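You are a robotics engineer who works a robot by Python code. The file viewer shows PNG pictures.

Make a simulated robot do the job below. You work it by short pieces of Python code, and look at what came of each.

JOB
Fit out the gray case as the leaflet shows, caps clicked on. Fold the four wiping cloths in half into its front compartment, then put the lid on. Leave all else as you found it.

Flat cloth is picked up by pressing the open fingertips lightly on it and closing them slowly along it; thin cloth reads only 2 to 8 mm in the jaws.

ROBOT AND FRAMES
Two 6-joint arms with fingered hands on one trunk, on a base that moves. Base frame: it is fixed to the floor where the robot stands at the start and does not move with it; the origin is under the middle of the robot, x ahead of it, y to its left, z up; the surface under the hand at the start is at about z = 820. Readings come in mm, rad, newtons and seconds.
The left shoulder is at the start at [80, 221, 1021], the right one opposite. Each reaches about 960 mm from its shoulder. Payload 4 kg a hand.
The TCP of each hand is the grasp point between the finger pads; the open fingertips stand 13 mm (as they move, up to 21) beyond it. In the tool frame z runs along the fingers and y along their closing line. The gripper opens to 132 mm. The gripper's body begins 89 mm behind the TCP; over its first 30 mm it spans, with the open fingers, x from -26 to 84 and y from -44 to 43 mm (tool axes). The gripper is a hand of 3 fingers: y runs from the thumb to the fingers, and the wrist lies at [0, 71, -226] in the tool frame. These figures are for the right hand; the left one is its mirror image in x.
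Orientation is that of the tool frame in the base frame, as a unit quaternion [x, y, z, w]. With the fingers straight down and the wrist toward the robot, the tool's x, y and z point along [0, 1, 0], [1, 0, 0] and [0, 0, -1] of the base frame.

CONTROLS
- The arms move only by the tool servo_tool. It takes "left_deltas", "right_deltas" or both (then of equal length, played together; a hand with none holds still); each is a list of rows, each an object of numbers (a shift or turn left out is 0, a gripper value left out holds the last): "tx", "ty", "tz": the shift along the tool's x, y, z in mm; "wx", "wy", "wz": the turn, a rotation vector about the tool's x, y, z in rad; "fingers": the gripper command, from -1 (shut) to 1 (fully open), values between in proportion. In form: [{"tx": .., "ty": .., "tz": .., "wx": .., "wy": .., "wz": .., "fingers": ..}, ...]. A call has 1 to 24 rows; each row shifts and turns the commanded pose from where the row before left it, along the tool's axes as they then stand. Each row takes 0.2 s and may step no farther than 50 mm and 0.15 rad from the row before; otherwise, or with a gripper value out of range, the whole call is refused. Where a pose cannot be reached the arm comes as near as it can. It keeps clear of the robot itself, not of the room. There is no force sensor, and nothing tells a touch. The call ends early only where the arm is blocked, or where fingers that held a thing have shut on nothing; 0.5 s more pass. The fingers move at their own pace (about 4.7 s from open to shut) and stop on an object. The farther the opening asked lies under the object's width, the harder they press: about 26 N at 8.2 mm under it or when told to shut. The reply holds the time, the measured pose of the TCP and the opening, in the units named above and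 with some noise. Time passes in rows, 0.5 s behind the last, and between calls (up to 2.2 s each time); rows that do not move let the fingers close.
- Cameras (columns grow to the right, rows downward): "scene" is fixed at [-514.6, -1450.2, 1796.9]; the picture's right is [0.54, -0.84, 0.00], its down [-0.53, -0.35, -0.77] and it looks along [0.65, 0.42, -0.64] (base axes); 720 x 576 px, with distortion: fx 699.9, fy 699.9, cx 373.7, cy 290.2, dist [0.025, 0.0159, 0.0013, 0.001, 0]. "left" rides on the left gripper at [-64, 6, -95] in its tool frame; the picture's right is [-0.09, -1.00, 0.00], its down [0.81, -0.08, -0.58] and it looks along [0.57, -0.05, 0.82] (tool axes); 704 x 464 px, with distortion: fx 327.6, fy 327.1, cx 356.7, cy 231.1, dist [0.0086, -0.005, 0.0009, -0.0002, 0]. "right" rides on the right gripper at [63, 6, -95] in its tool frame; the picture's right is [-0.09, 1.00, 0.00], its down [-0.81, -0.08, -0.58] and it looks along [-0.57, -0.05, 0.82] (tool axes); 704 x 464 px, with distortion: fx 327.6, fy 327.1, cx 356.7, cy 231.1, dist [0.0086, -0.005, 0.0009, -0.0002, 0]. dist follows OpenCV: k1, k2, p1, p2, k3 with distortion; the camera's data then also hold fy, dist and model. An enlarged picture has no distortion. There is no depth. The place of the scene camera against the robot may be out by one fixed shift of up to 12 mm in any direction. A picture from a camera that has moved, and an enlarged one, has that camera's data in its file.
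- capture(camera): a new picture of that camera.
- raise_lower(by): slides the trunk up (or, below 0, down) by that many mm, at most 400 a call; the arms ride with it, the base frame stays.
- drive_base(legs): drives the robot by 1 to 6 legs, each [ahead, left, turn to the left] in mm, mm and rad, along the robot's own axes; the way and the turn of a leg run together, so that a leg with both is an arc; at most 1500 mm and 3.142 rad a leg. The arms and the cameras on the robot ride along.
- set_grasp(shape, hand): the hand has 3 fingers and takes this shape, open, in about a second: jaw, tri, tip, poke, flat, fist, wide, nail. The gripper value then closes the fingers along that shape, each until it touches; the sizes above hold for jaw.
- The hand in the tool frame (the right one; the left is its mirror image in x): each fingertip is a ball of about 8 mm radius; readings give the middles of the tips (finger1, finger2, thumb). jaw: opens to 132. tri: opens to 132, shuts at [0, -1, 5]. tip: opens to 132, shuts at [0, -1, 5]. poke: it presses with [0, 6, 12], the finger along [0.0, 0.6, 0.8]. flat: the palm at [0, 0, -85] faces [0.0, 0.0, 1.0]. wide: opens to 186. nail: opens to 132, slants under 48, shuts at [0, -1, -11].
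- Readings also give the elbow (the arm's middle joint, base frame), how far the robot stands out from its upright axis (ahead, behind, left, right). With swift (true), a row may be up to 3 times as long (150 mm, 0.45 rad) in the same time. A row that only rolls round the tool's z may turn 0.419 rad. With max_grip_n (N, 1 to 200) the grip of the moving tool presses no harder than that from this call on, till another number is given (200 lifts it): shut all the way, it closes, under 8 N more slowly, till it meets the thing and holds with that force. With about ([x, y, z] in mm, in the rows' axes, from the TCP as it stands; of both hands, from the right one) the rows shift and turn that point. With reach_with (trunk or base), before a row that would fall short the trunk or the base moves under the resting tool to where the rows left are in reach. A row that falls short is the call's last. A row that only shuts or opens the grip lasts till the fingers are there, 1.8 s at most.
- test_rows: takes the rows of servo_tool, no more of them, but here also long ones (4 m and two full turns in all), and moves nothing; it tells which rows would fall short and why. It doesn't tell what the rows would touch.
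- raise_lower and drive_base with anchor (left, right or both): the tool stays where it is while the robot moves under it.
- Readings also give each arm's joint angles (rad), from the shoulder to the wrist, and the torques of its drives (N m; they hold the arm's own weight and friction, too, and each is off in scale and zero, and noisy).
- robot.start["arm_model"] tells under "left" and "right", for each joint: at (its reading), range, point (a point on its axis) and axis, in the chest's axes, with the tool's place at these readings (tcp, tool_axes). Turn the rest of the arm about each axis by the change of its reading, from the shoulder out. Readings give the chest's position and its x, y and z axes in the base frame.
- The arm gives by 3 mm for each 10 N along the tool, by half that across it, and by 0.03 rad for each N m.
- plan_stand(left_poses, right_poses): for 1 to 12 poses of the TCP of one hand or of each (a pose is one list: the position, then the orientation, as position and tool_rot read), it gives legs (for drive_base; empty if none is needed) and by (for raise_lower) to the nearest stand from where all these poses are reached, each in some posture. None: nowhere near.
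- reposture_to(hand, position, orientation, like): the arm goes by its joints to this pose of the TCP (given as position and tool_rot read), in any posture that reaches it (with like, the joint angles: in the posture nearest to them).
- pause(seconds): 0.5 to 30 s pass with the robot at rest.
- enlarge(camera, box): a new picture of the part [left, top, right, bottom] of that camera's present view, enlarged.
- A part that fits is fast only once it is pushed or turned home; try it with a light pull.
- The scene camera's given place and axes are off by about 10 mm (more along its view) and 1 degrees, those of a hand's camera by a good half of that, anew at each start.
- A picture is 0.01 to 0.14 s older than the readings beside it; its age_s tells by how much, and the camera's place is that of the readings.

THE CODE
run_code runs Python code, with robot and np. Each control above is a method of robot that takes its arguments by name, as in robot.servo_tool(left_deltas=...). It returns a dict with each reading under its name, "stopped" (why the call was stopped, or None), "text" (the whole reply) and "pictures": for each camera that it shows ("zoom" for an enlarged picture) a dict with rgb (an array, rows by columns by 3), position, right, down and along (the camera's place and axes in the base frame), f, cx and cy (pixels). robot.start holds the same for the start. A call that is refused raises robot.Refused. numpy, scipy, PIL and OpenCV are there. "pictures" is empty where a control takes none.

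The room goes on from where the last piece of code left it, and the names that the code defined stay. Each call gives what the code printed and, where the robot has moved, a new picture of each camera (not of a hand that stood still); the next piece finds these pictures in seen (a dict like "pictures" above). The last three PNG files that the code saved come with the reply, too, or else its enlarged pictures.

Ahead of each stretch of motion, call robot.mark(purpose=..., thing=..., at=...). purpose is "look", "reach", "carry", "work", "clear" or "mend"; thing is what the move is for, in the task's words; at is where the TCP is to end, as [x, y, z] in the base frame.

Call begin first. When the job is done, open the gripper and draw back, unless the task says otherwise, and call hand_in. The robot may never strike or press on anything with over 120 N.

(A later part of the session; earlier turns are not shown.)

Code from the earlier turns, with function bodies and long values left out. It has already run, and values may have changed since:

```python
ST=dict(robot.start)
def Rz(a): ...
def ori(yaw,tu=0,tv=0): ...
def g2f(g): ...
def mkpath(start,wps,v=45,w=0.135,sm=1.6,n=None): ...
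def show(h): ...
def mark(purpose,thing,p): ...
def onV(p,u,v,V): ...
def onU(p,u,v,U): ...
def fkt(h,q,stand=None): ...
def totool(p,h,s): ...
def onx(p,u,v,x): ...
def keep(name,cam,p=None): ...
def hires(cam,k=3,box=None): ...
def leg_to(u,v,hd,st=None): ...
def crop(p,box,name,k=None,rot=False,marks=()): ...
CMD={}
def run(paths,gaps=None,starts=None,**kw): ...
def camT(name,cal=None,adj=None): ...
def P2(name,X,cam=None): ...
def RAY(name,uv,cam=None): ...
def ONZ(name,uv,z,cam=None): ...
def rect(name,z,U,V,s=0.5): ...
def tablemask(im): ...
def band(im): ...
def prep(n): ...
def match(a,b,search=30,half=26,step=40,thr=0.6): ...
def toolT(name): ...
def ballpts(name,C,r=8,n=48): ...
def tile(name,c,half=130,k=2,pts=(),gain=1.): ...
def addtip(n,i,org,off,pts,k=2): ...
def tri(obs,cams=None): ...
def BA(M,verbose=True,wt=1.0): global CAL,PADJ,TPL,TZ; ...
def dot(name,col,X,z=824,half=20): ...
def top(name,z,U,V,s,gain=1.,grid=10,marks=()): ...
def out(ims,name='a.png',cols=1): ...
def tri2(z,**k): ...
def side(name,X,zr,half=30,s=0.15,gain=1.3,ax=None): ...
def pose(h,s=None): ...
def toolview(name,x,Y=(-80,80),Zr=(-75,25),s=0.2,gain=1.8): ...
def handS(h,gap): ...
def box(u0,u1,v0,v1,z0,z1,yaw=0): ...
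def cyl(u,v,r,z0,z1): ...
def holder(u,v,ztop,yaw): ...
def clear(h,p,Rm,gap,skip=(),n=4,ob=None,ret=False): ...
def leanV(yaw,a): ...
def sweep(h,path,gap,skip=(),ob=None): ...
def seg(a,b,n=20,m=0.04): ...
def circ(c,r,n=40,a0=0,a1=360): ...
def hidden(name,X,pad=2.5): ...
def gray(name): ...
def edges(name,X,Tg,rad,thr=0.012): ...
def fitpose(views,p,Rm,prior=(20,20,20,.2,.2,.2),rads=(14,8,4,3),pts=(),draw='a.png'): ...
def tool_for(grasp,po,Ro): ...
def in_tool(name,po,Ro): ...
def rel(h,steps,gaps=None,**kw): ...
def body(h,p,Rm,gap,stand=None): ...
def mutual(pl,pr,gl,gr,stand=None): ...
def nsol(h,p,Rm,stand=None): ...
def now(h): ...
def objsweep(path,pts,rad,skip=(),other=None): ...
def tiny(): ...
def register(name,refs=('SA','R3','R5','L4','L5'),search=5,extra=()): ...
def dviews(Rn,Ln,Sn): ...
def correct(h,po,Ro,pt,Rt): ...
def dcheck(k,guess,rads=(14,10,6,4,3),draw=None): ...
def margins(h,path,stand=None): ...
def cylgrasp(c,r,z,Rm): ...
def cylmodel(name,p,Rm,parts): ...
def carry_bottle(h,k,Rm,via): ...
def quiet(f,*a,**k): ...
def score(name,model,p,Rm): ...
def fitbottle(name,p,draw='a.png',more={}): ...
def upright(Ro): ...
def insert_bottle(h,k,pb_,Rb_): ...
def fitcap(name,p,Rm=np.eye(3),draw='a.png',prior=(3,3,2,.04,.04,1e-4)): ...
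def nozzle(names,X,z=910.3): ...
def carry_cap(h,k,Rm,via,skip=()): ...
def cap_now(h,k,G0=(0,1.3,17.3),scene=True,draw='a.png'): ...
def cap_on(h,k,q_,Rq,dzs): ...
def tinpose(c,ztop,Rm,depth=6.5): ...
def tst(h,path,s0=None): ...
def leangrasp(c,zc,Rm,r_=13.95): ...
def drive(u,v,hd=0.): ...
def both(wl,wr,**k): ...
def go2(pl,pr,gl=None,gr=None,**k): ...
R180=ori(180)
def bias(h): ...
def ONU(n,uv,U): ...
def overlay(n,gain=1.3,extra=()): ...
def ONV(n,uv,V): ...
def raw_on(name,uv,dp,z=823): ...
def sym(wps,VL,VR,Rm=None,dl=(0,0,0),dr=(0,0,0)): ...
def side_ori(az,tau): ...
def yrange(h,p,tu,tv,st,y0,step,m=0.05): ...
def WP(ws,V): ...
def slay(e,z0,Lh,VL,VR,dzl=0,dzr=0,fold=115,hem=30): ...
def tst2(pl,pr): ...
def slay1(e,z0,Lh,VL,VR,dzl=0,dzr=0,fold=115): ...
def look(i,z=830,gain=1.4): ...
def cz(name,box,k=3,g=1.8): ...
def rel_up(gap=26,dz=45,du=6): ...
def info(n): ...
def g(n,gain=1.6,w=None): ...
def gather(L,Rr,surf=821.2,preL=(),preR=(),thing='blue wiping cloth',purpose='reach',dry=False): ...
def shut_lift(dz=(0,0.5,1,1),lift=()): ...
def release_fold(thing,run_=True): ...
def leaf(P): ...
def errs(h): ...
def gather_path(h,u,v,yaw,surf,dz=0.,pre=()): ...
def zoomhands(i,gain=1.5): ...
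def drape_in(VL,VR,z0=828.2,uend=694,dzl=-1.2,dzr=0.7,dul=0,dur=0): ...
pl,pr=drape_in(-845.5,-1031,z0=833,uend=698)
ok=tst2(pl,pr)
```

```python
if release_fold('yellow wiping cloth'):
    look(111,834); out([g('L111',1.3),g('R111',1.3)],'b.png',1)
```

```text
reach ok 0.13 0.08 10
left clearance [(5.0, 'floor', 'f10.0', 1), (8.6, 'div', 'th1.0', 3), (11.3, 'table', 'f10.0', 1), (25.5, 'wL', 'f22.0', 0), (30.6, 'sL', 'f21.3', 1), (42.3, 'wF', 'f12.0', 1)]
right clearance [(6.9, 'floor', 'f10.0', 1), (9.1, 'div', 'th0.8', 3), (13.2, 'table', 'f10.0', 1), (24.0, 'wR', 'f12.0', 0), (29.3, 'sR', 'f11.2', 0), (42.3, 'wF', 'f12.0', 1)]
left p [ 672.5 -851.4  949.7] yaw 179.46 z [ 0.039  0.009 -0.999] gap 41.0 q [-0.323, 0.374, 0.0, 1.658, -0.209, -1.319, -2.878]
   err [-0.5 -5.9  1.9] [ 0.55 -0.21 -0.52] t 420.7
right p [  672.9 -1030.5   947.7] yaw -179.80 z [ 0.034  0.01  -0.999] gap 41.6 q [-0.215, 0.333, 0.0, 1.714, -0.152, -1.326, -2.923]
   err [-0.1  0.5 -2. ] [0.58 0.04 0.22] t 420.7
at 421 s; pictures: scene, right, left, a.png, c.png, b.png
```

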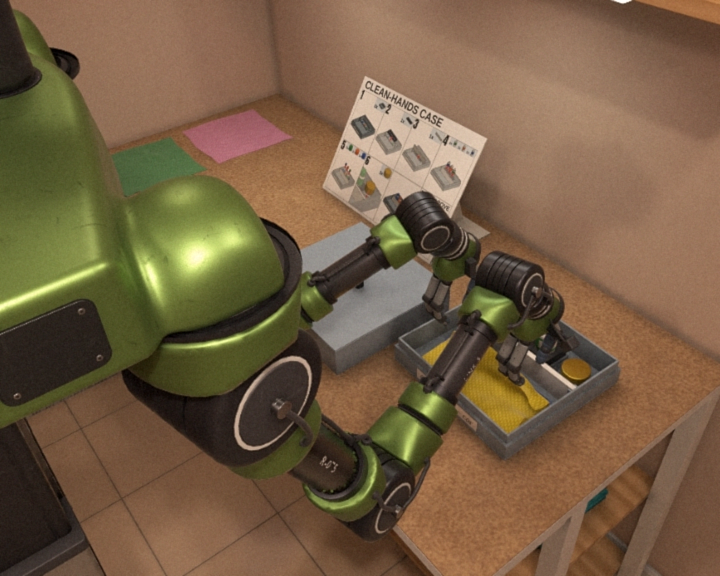

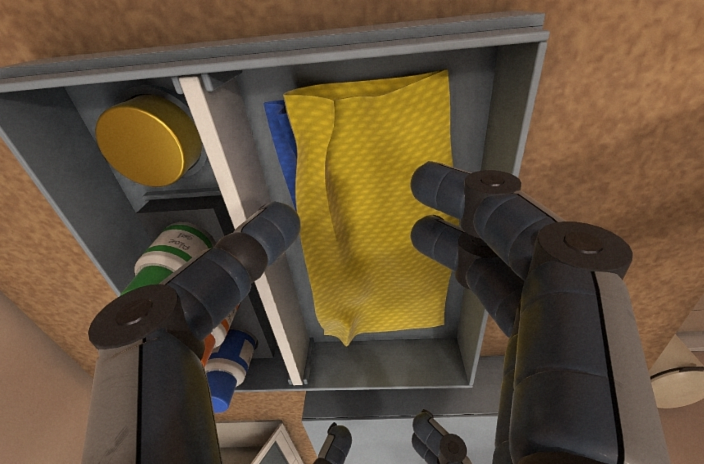

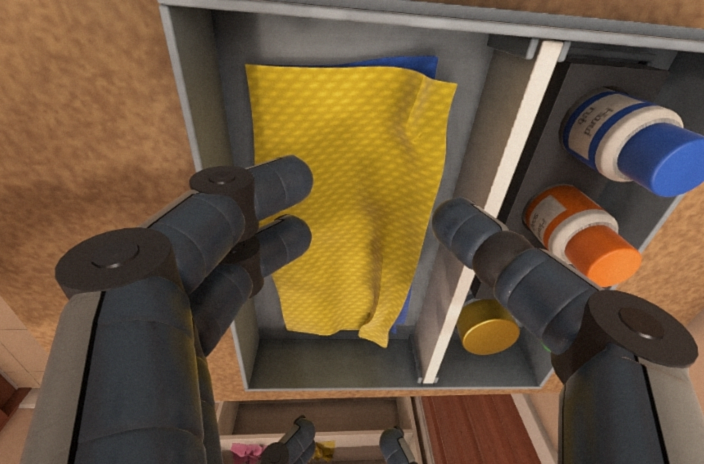

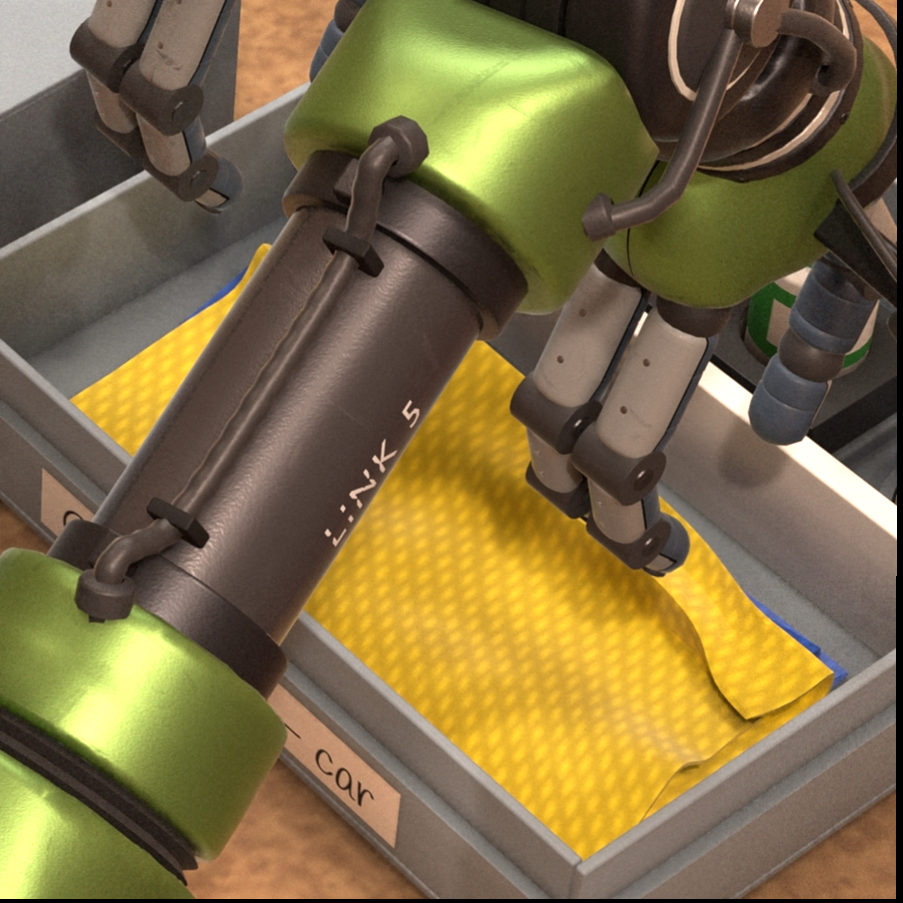

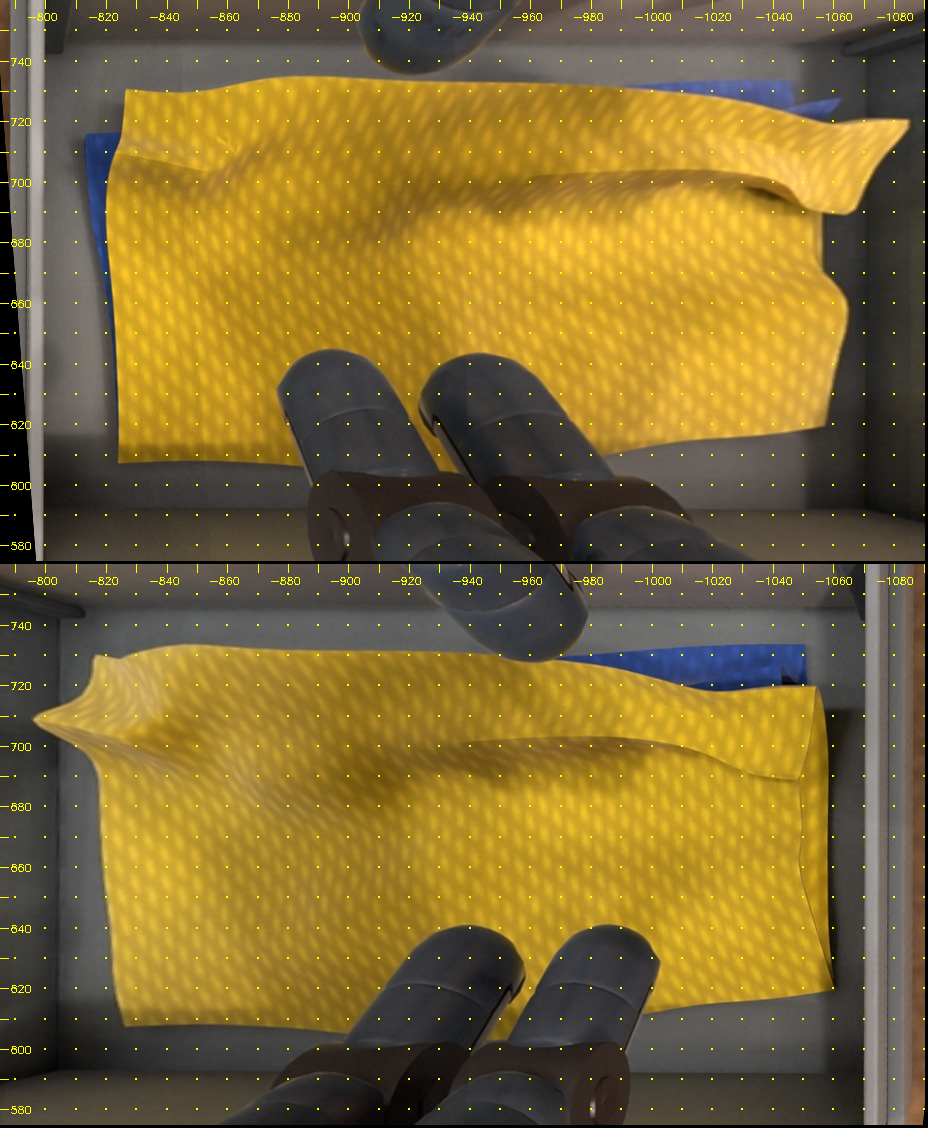

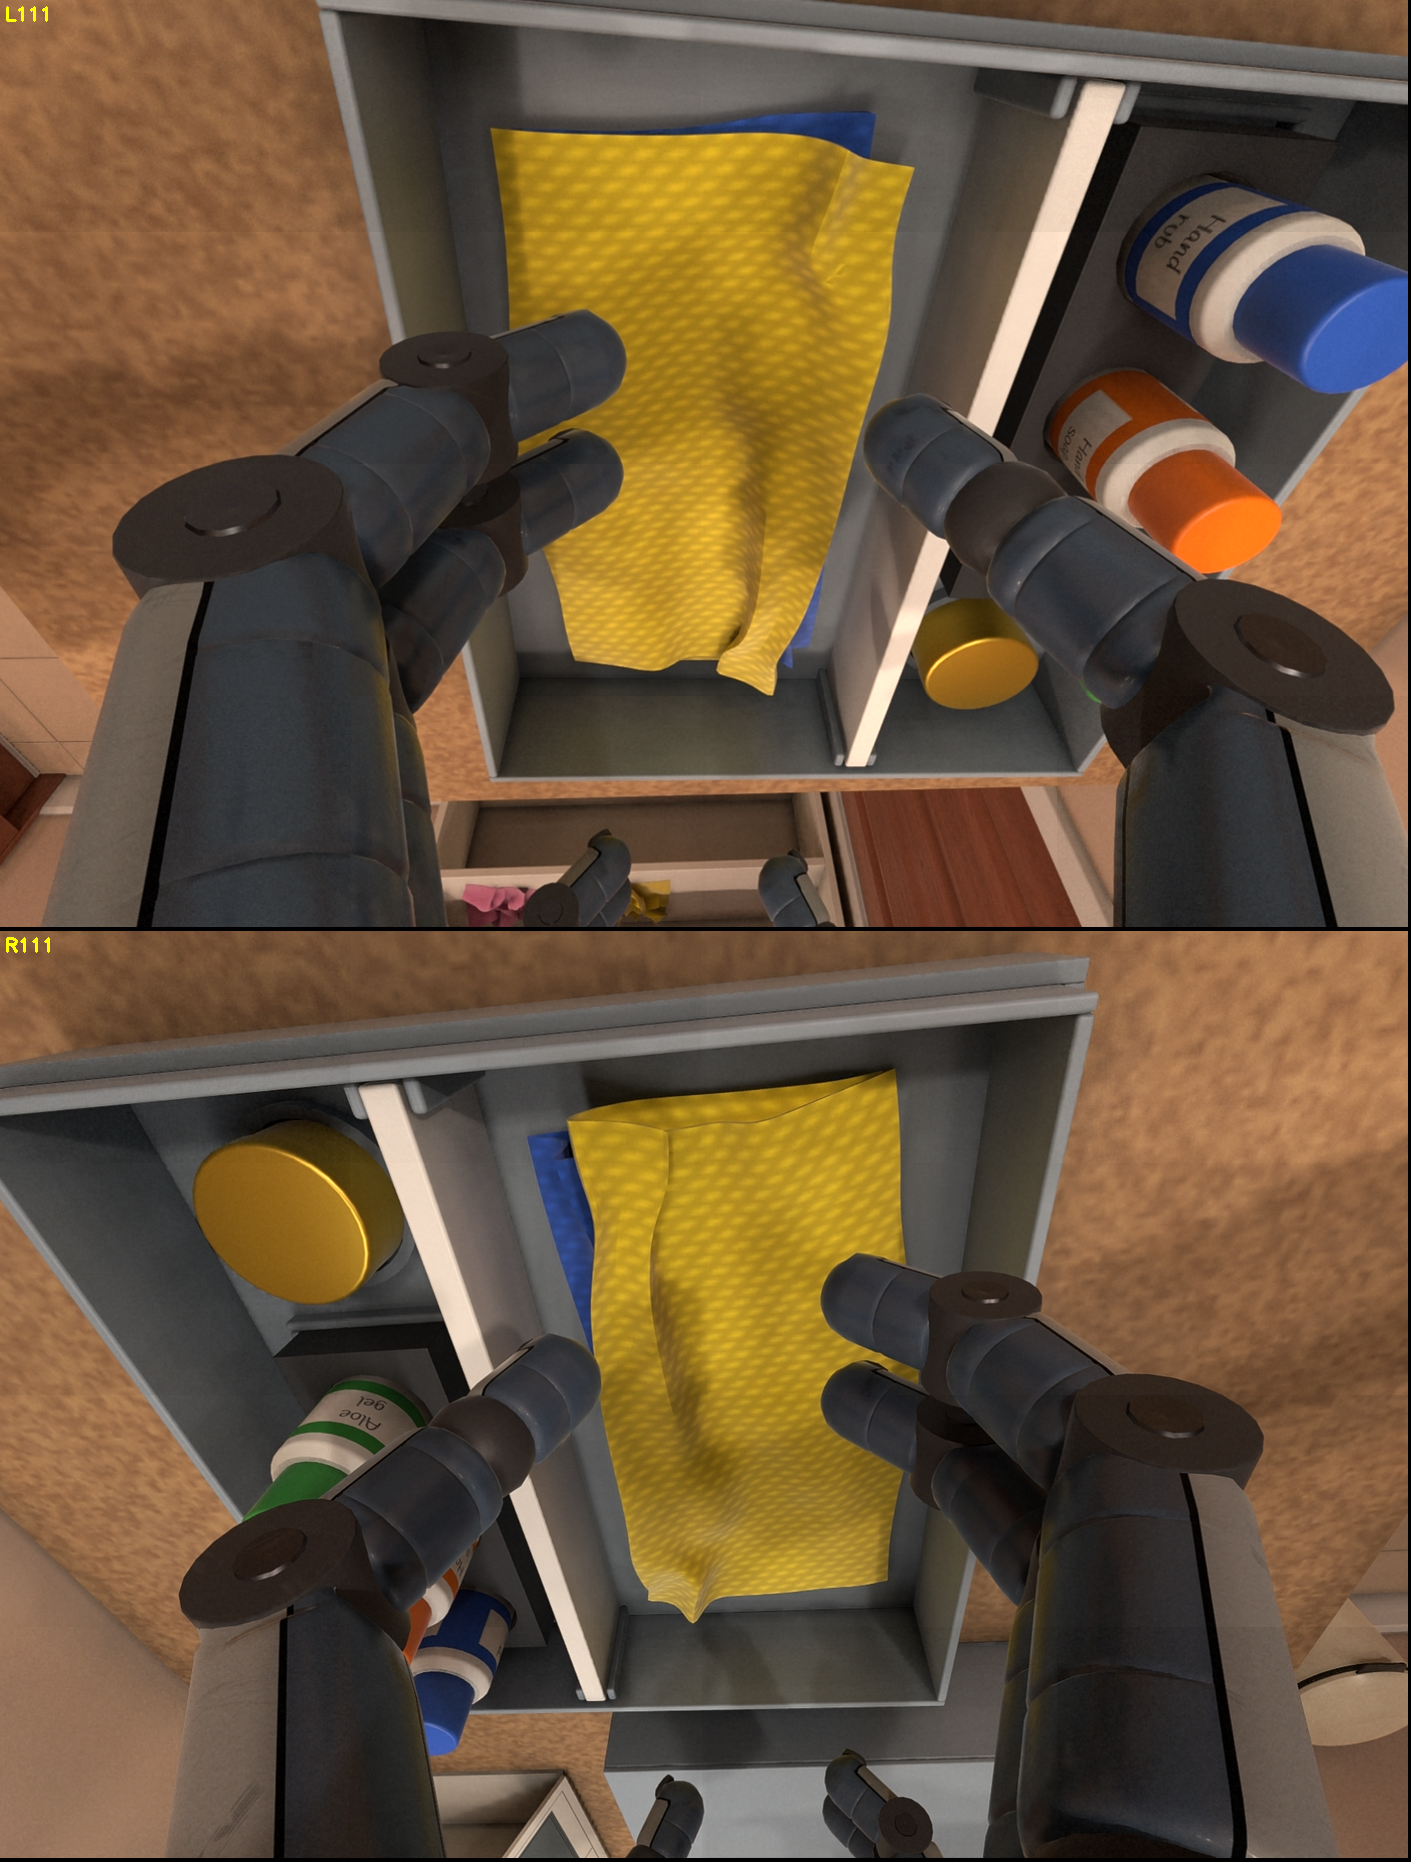

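```python
st=(45,10,1391.3,0.0)
for nm,h,p,y in [('Lg start','left',(499,125,832),180),('Lg end','left',(499,-50,832),180),('Lg gather','left',(499,129,832),180),('Lg look','left',(499,129,897),180),('Rg gather','right',(499,-52,832),180),('R wait','right',(520,-240,930),160),
                 ('Lp start','left',(779,132,832),180),('Lp start','left',(779,132,897),180),('Lp end','left',(779,-55,832),180),('Rp','right',(779,-55,832),180),('L carry','left',(570,125,1016),180),('L carry','left',(570,105,1016),180)]:
    print(nm,margins(h,[(np.array(p,float),ori(y))],st))
```

```text
Lg start 0.22
Lg end 0.63
Lg gather 0.21
Lg look 0.16
Rg gather 0.37
R wait 0.15
Lp start 0.09
Lp start 0.05
Lp end -9
Rp 0.22
L carry 0.06
L carry 0.09
at 421 s; pictures: none, as the robot has not moved
```

```python
mark('reach','green wiping cloth',[499,125,832])
drive(42,8,0.0)
wl=[(np.array([520,120,915.]),R180,28),(np.array([499,125,895.]),R180,16)]
wr=[(np.array([530,-215,930.]),ori(163),28),(np.array([520,-235,925.]),ori(160),16)]
pl,pr=both(wl,wr); ok=tst2(pl,pr); sweep('left',pl,42); sweep('right',pr,42)
if ok:
    go2(pl,pr,None)
    keep('L112','left',hires('left',2)); keep('R112','right',hires('right',2)); keep('S112','scene',hires('scene',5,(80,120,220,210)))
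    out([top(n,822,(360,640),(70,350),0.4,1.6,10) for n in ('L112','R112')],'c.png',2)
```

```text
stand [  49.736   24.642 1391.3     -0.006]
reach ok 0.13 0.09 10
left clearance [(61.0, 'table', 'f10.0', 9), (165.0, 'wall', 'cam', 9), (303.4, 'leaflet', 'th0.0', 0), (524.5, 'lid', 'f10.0', 0), (625.9, 'handle', 'palm', 0), (858.2, 'wL', 'palm', 0)]
right clearance [(91.0, 'table', 'f10.0', 9), (170.0, 'leaflet', 'th0.0', 0), (189.3, 'lid', 'cam', 9), (287.3, 'handle', 'cam', 9), (422.1, 'wall', 'wrist', 0), (504.7, 'wF', 'cam', 9)]
left p [498.7 122.2 897.2] yaw 179.47 z [ 0.005  0.011 -1.   ] gap 41.2 q [-0.389, -0.113, 0.0, 2.115, -0.262, -1.346, -2.787]
   err [-0.3 -2.8  2.2] [ 0.63 -0.3  -0.53] t 428.2
right p [ 520.3 -234.3  922.1] yaw 160.25 z [-0.003  0.008 -1.   ] gap 41.6 q [0.042, -0.066, 0.0, 2.149, -0.183, -1.408, -2.878]
   err [ 0.3  0.7 -2.9] [0.49 0.16 0.25] t 428.2
at 428 s; pictures: scene, right, left, c.png
```

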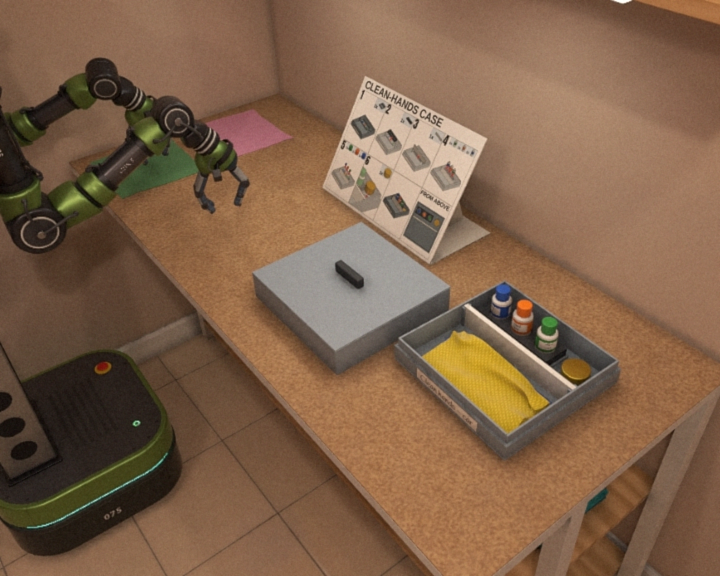

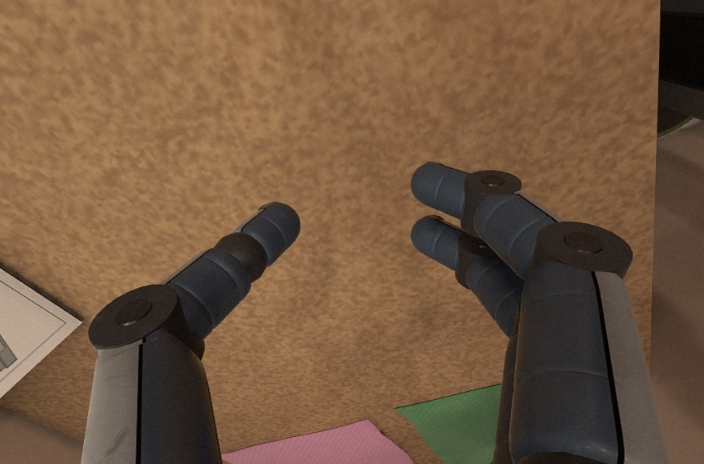

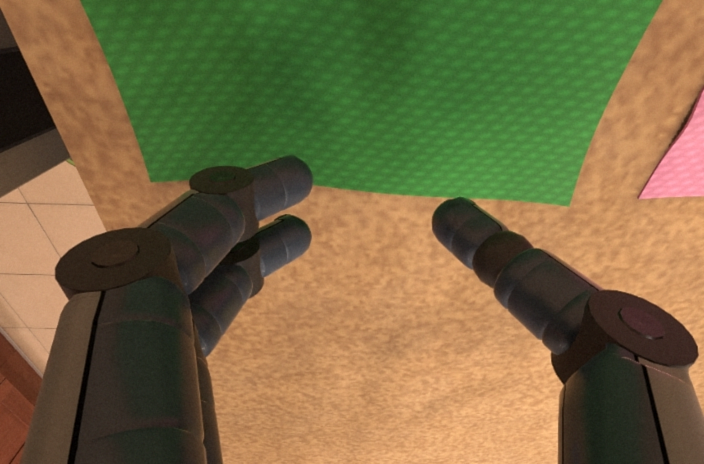

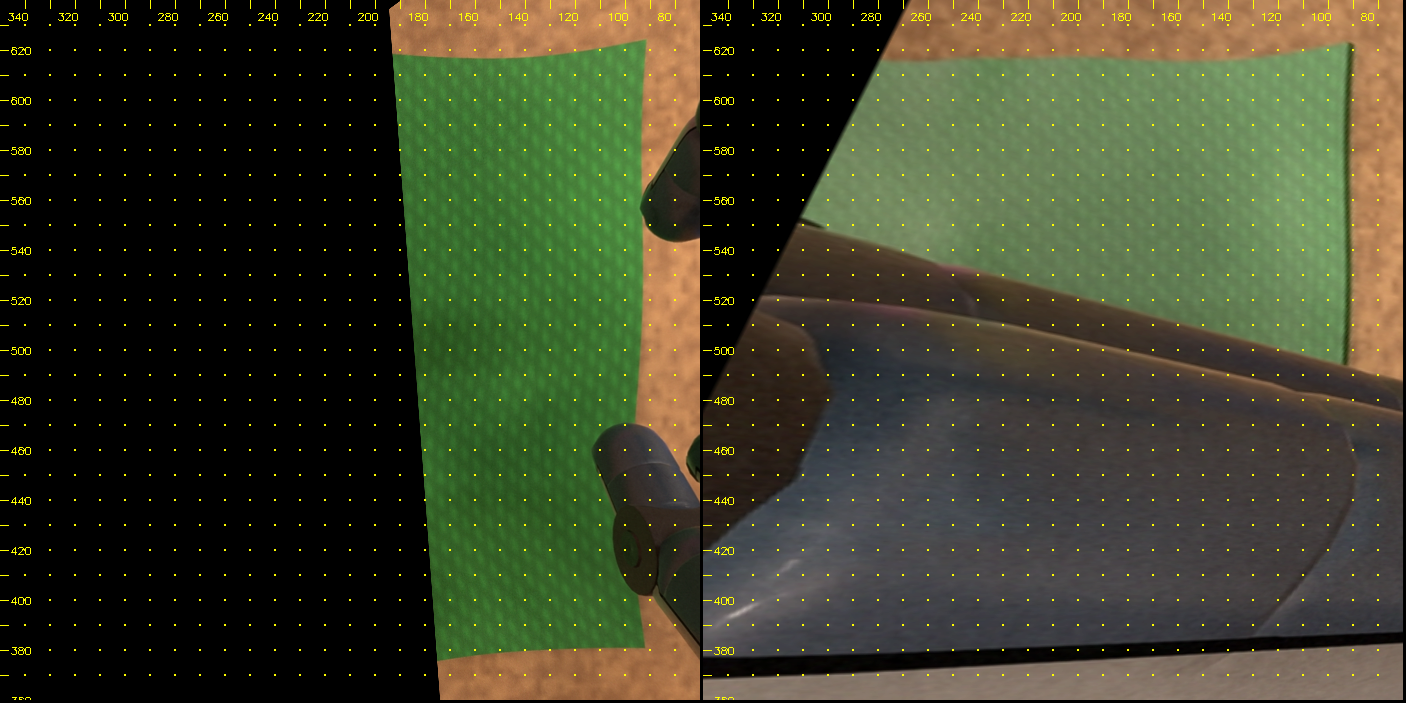

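```python
def drag_left(u,v,du,dv,thing,look_l,look_r):
    ep,eR=errs('left'); Rm=eR.T@ori(180,-0.6); p=np.array([u,v,821.2+11.0])-ep
    pl=mkpath(CMD['left'],[(p+[0,0,16],Rm,22)],sm=1.0)+[(p+[0,0,d],Rm) for d in (8,3,0,0)]
    e=p+[du,dv,0]; pl+=mkpath(pl[-1],[(e,Rm,16)],sm=2.5); pl+=[pl[-1]]
    ok=tst('left',pl); sweep('left',pl,42)
    mark('work',thing,e); run({'left':pl},None,{'left':CMD['left']})
    wl=[(e+[0,0,30],Rm,12),(np.array(look_l,float),R180,30)]
    pl=mkpath(CMD['left'],wl); pr=mkpath(CMD['right'],[(CMD['right'][0],CMD['right'][1],1),(np.array(look_r,float),R180,30)],n=len(pl)-3); pr=[CMD['right']]*3+pr
    print('min gap',min(np.linalg.norm((a[0]-b[0])[:2]) for a,b in zip(pl,pr)))
    return pl,pr
pl,pr=drag_left(500,124,6,-170,'green wiping cloth',(505,140,893),(505,-47,898))
ok=tst2(pl,pr); sweep('right',pr,42)
if ok:
    mark('reach','green wiping cloth',[505,138,831]); go2(pl,pr,None)
    keep('L113','left',hires('left',2)); keep('R113','right',hires('right',2))
    out([top(n,822,(365,645),(-95,185),0.4,1.6,10) for n in ('L113','R113')],'c.png',2)
```

```text
left clearance [(-4.4, 'table', 'th0.0', 6), (162.1, 'wall', 'cam', 3), (286.2, 'leaflet', 'th2.0', 21), (373.0, 'lid', 'palm', 21), (484.0, 'handle', 'palm', 21), (711.8, 'sF', 'palm', 21)]
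left p [505.9 -43.8 835.2] yaw 179.89 z [-0.007 -0.003 -1.   ] gap 42.4 q [-0.745, 0.112, 0.0, 1.682, -0.469, -1.279, -2.374]
   err [-0.3 -0.6  5.1] [ 0.48 -0.52 -0.64] t 433.0
min gap 187.0
reach ok 0.17 0.13 11
right clearance [(64.0, 'table', 'f10.0', 10), (189.3, 'lid', 'cam', 0), (272.6, 'leaflet', 'th1.0', 5), (287.3, 'handle', 'cam', 0), (369.0, 'wall', 'wrist', 10), (504.7, 'wF', 'cam', 0)]
left p [504.9 137.4 894.7] yaw 179.22 z [ 0.001  0.009 -1.   ] gap 42.2 q [-0.335, -0.113, 0.0, 2.11, -0.225, -1.328, -2.836]
   err [-0.1 -2.6  1.7] [ 0.51 -0.08 -0.78] t 435.7
right p [505.  -45.5 897. ] yaw -179.79 z [-0.002  0.011 -1.   ] gap 41.6 q [-0.452, -0.058, 0.0, 2.059, -0.278, -1.36, -2.73]
   err [-0.   1.5 -1. ] [0.64 0.11 0.21] t 435.7
at 436 s; pictures: scene, right, left, c.png
```

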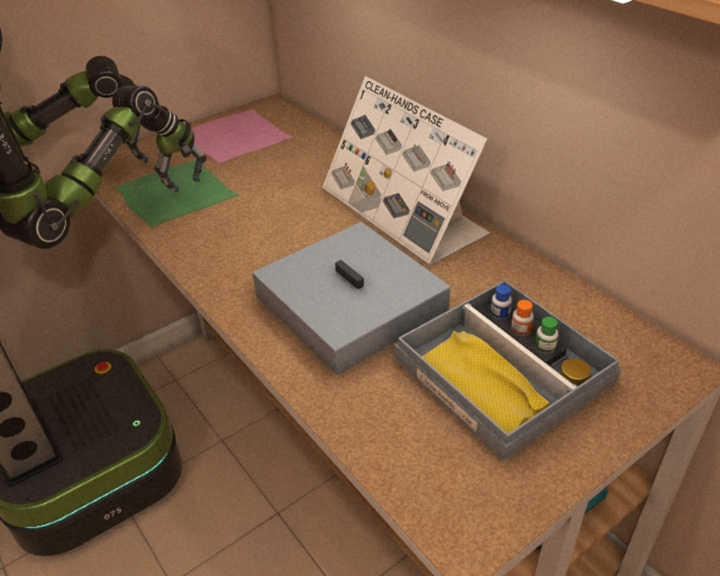

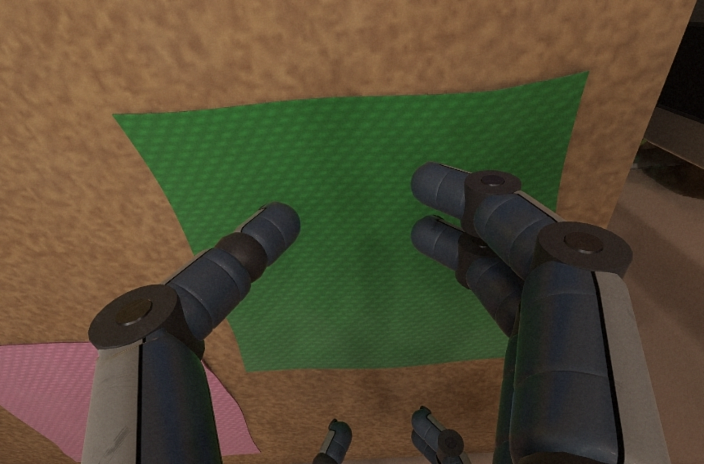

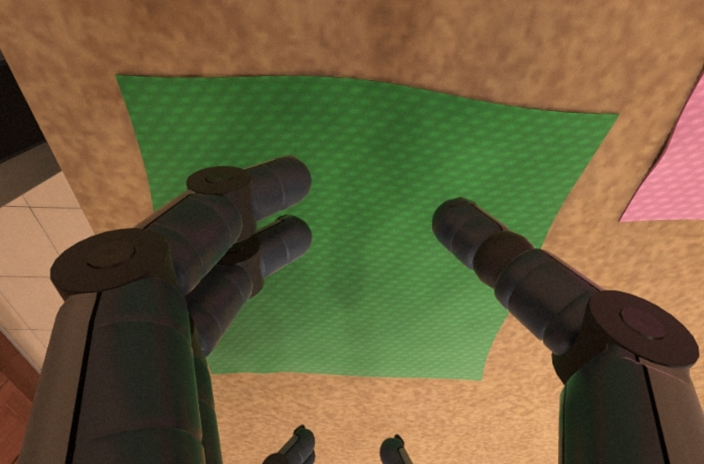

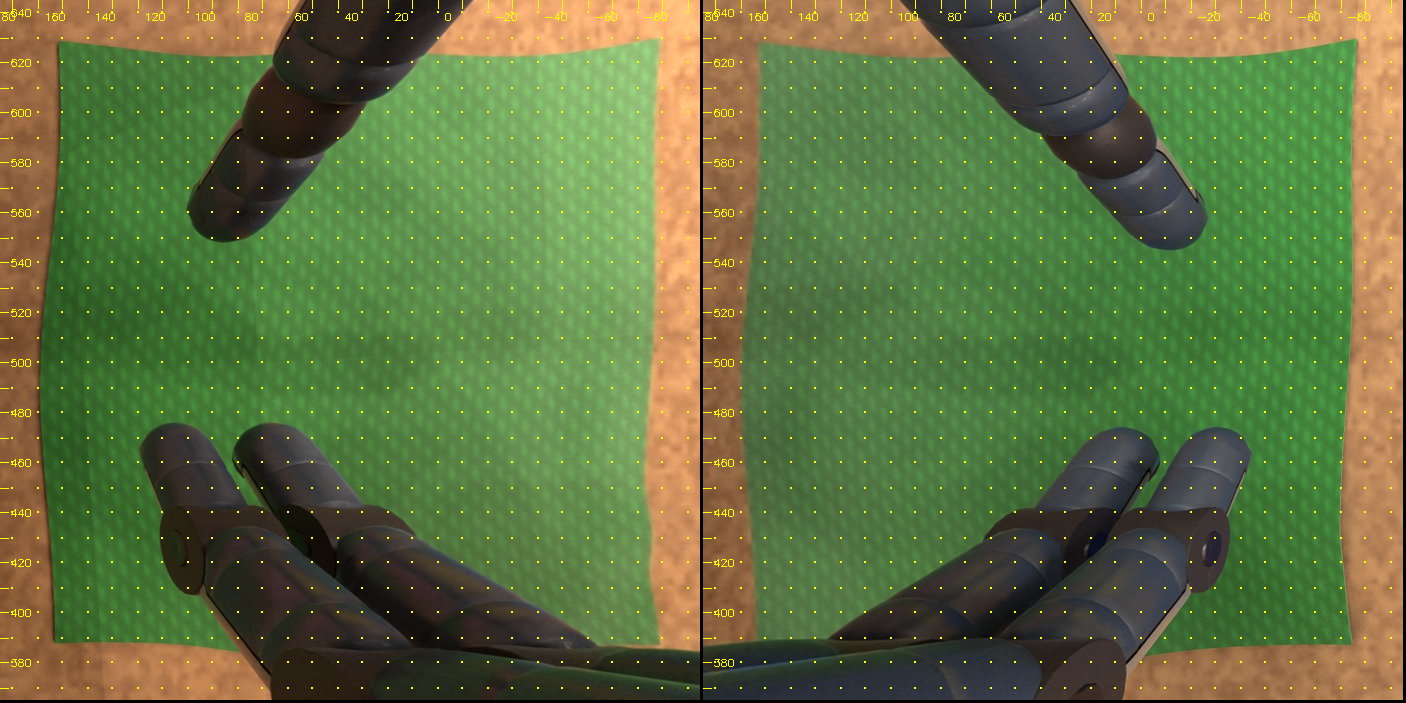

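```python
GG=[42,42,42,42,38.5,38.5,35,35,31.5,31.5,28,24.5,24.5,19,19,15.5,15.5]
def gather_path(h,u,v,yaw,surf,dz=0.,pre=()):
    ep,eR=errs(h); tl={'left':-0.75,'right':-0.35}[h]
    Rm=eR.T@Rz(np.radians(yaw-180))@ori(180,tl); p=np.array([u,v,surf+10+dz])-ep
    return list(pre)+[(p+[0,0,22],Rm,22)],[(p+[0,0,d],Rm) for d in (14,8,3.5)+(0,)*(len(GG)-3)]
if gather((506.6,139.5,180),(505.6,-44.5,180),thing='green wiping cloth'):
    zoomhands(114,1.7)
    out([top(n,822,(365,645),(-95,185),0.4,1.6,10) for n in ('L114','R114')],'c.png',2)
    keep('S114','scene',hires('scene',6,(120,140,240,236))); out([g('S114',1.6)],'a.png')
```

```text
reach ok 0.18 0.28 20
left clearance [(-4.9, 'table', 'th0.0', 6), (147.1, 'wall', 'cam', 2), (407.0, 'leaflet', 'th2.0', 6), (556.1, 'lid', 'palm', 6), (666.2, 'handle', 'palm', 6), (894.8, 'sF', 'palm', 6)]
right clearance [(-1.9, 'table', 'th0.0', 6), (286.1, 'leaflet', 'th2.0', 6), (323.4, 'lid', 'cam', 6), (365.2, 'wall', 'wrist', 2), (438.7, 'handle', 'cam', 6), (663.7, 'sF', 'cam', 6)]
left p [506.6 139.9 833.8] yaw -179.86 z [-0.006  0.002 -1.   ] gap 12.7 q [-0.323, -0.141, 0.0, 1.955, -0.232, -1.159, -2.787]
   err [-0.1 -2.2  4.2] [ 0.62 -0.48 -0.64] t 442.4
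right p [505.6 -43.8 834.1] yaw -179.86 z [ 0.    -0.003 -1.   ] gap 13.7 q [-0.463, -0.087, 0.0, 1.901, -0.309, -1.185, -2.667]
   err [0.  2.2 1.9] [ 0.48 -0.27  0.35] t 442.4
at 442 s; pictures: scene, right, left, b.png, c.png, a.png
```

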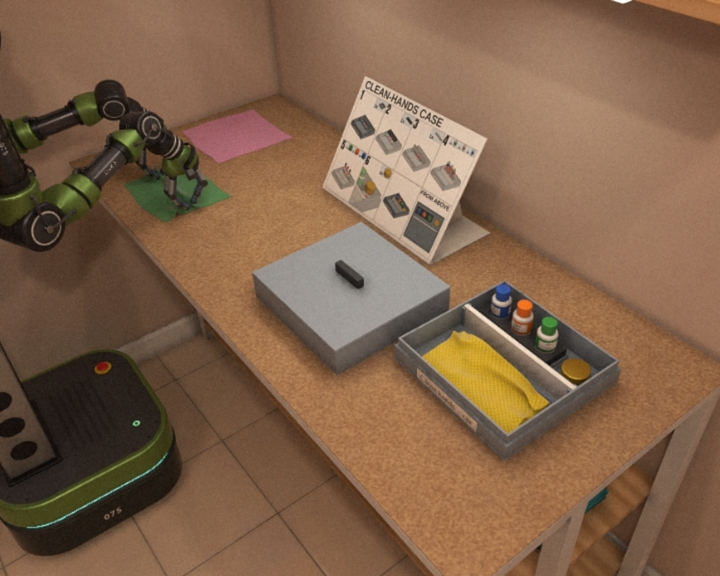

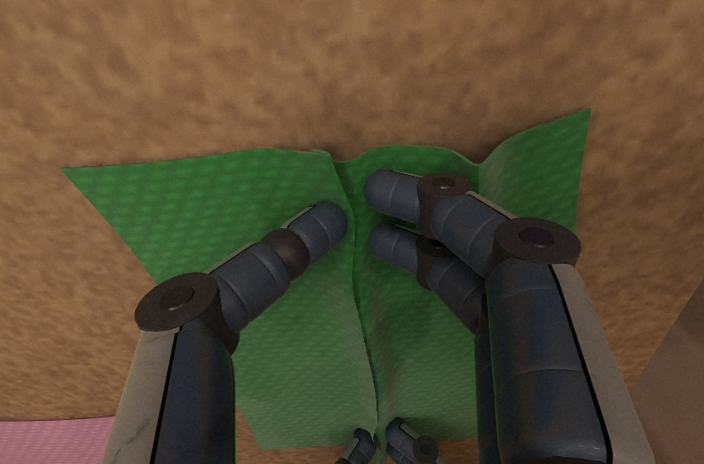

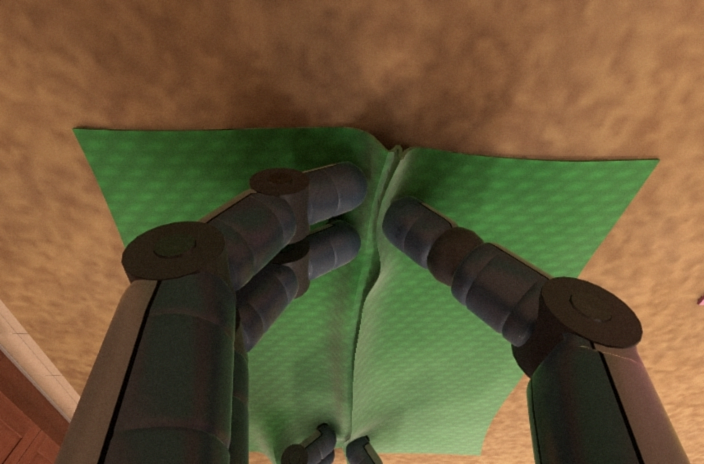

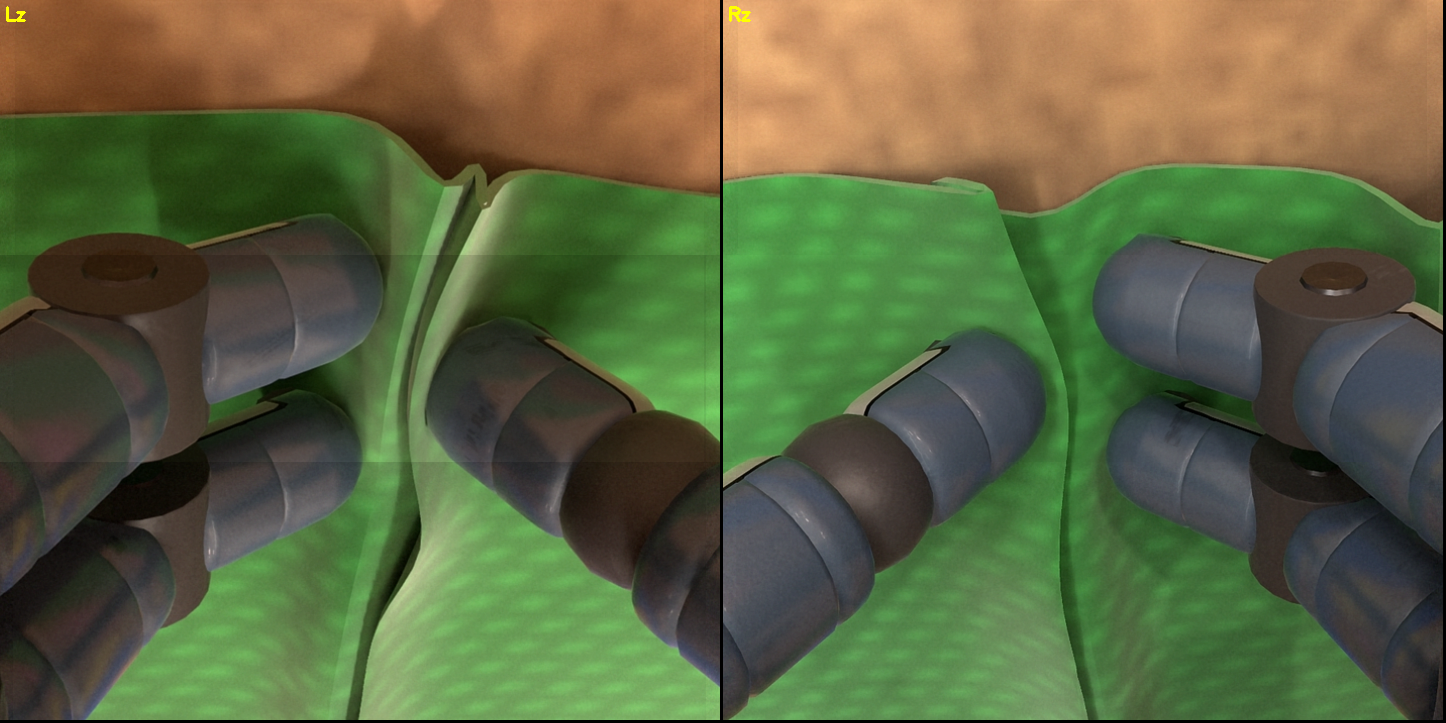

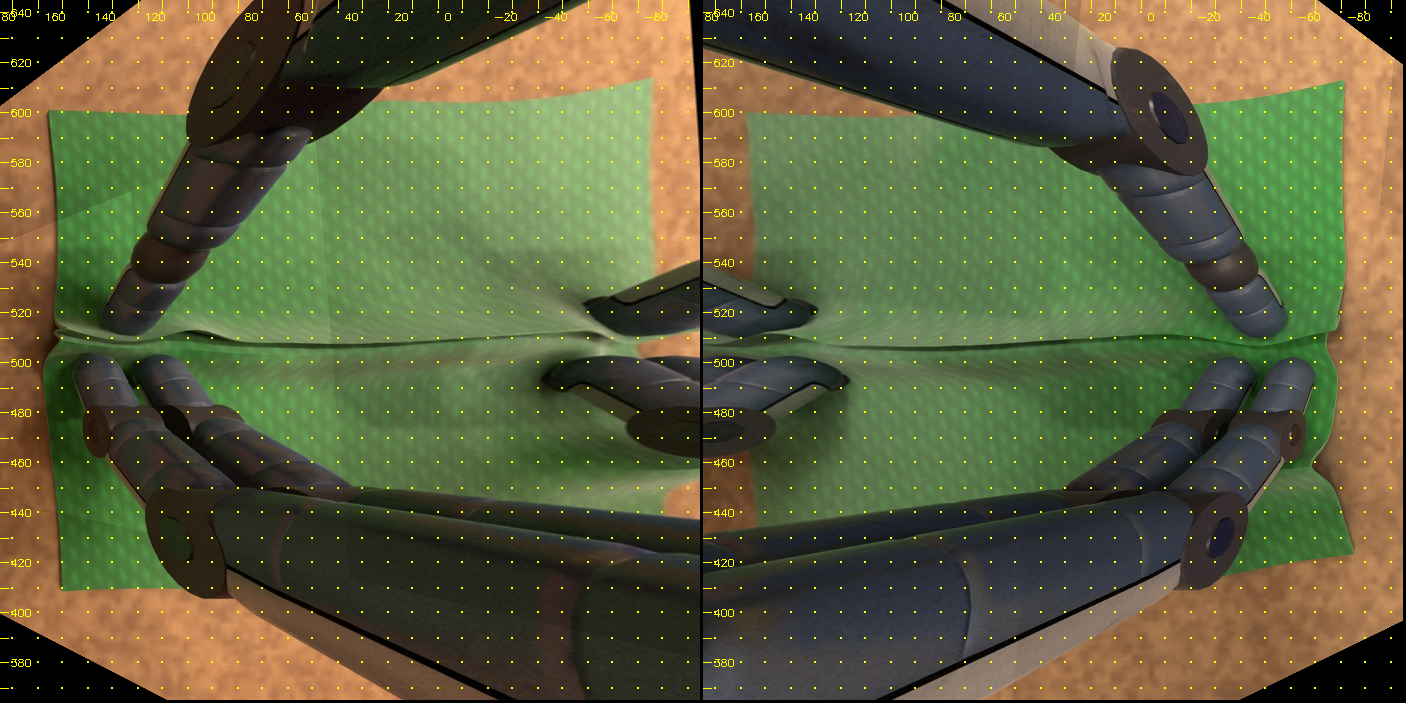

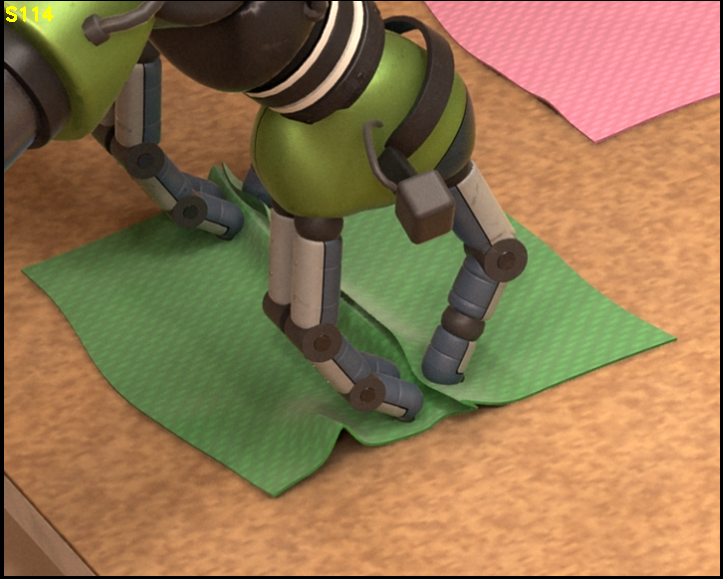

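```python
shut_lift()
print(ST['left_finger_gap'],ST['right_finger_gap'])
ps=[[(CMD[h][0]+np.array(d),CMD[h][1]) for d in ([0,0,3],[0,0,7],[0,0,13],[0,0,22],[0,0,33],[0,0,40])] for h in ('left','right')]
mark('carry','green wiping cloth',[698,-846,860]); go2(ps[0],ps[1],None,max_grip_n=15)
zoomhands(115,1.7)
out([top(n,822,(395,615),(-95,185),0.4,1.6,10) for n in ('L115','R115')],'c.png',2)
keep('S115','scene',hires('scene',6,(120,140,240,236))); out([g('S115',1.6)],'a.png')
```

```text
left p [506.7 139.6 832.9] yaw -179.86 z [-0.009  0.001 -1.   ] gap 9.8 q [-0.323, -0.14, 0.0, 1.953, -0.23, -1.161, -2.787]
   err [ 0.  -2.5  2.3] [ 0.59 -0.32 -0.64] t 443.6
right p [506.  -43.5 833.7] yaw -179.86 z [ 0.    -0.003 -1.   ] gap 9.4 q [-0.463, -0.087, 0.0, 1.901, -0.311, -1.185, -2.667]
   err [0.3 2.5 0.5] [ 0.48 -0.27  0.35] t 443.6
9.8 9.4
left p [506.6 139.8 872.7] yaw -179.86 z [-0.006  0.002 -1.   ] gap 9.8 q [-0.323, -0.122, 0.0, 2.054, -0.222, -1.274, -2.815]
   err [-0.  -2.3  2.1] [ 0.62 -0.48 -0.64] t 445.4
right p [504.9 -44.2 872.3] yaw -179.86 z [-0.002 -0.003 -1.   ] gap 7.2 q [-0.463, -0.07, 0.0, 1.998, -0.298, -1.295, -2.704]
   err [-0.7  1.8 -0.9] [ 0.45 -0.11  0.35] t 445.4
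at 445 s; pictures: scene, right, left, b.png, c.png, a.png
```

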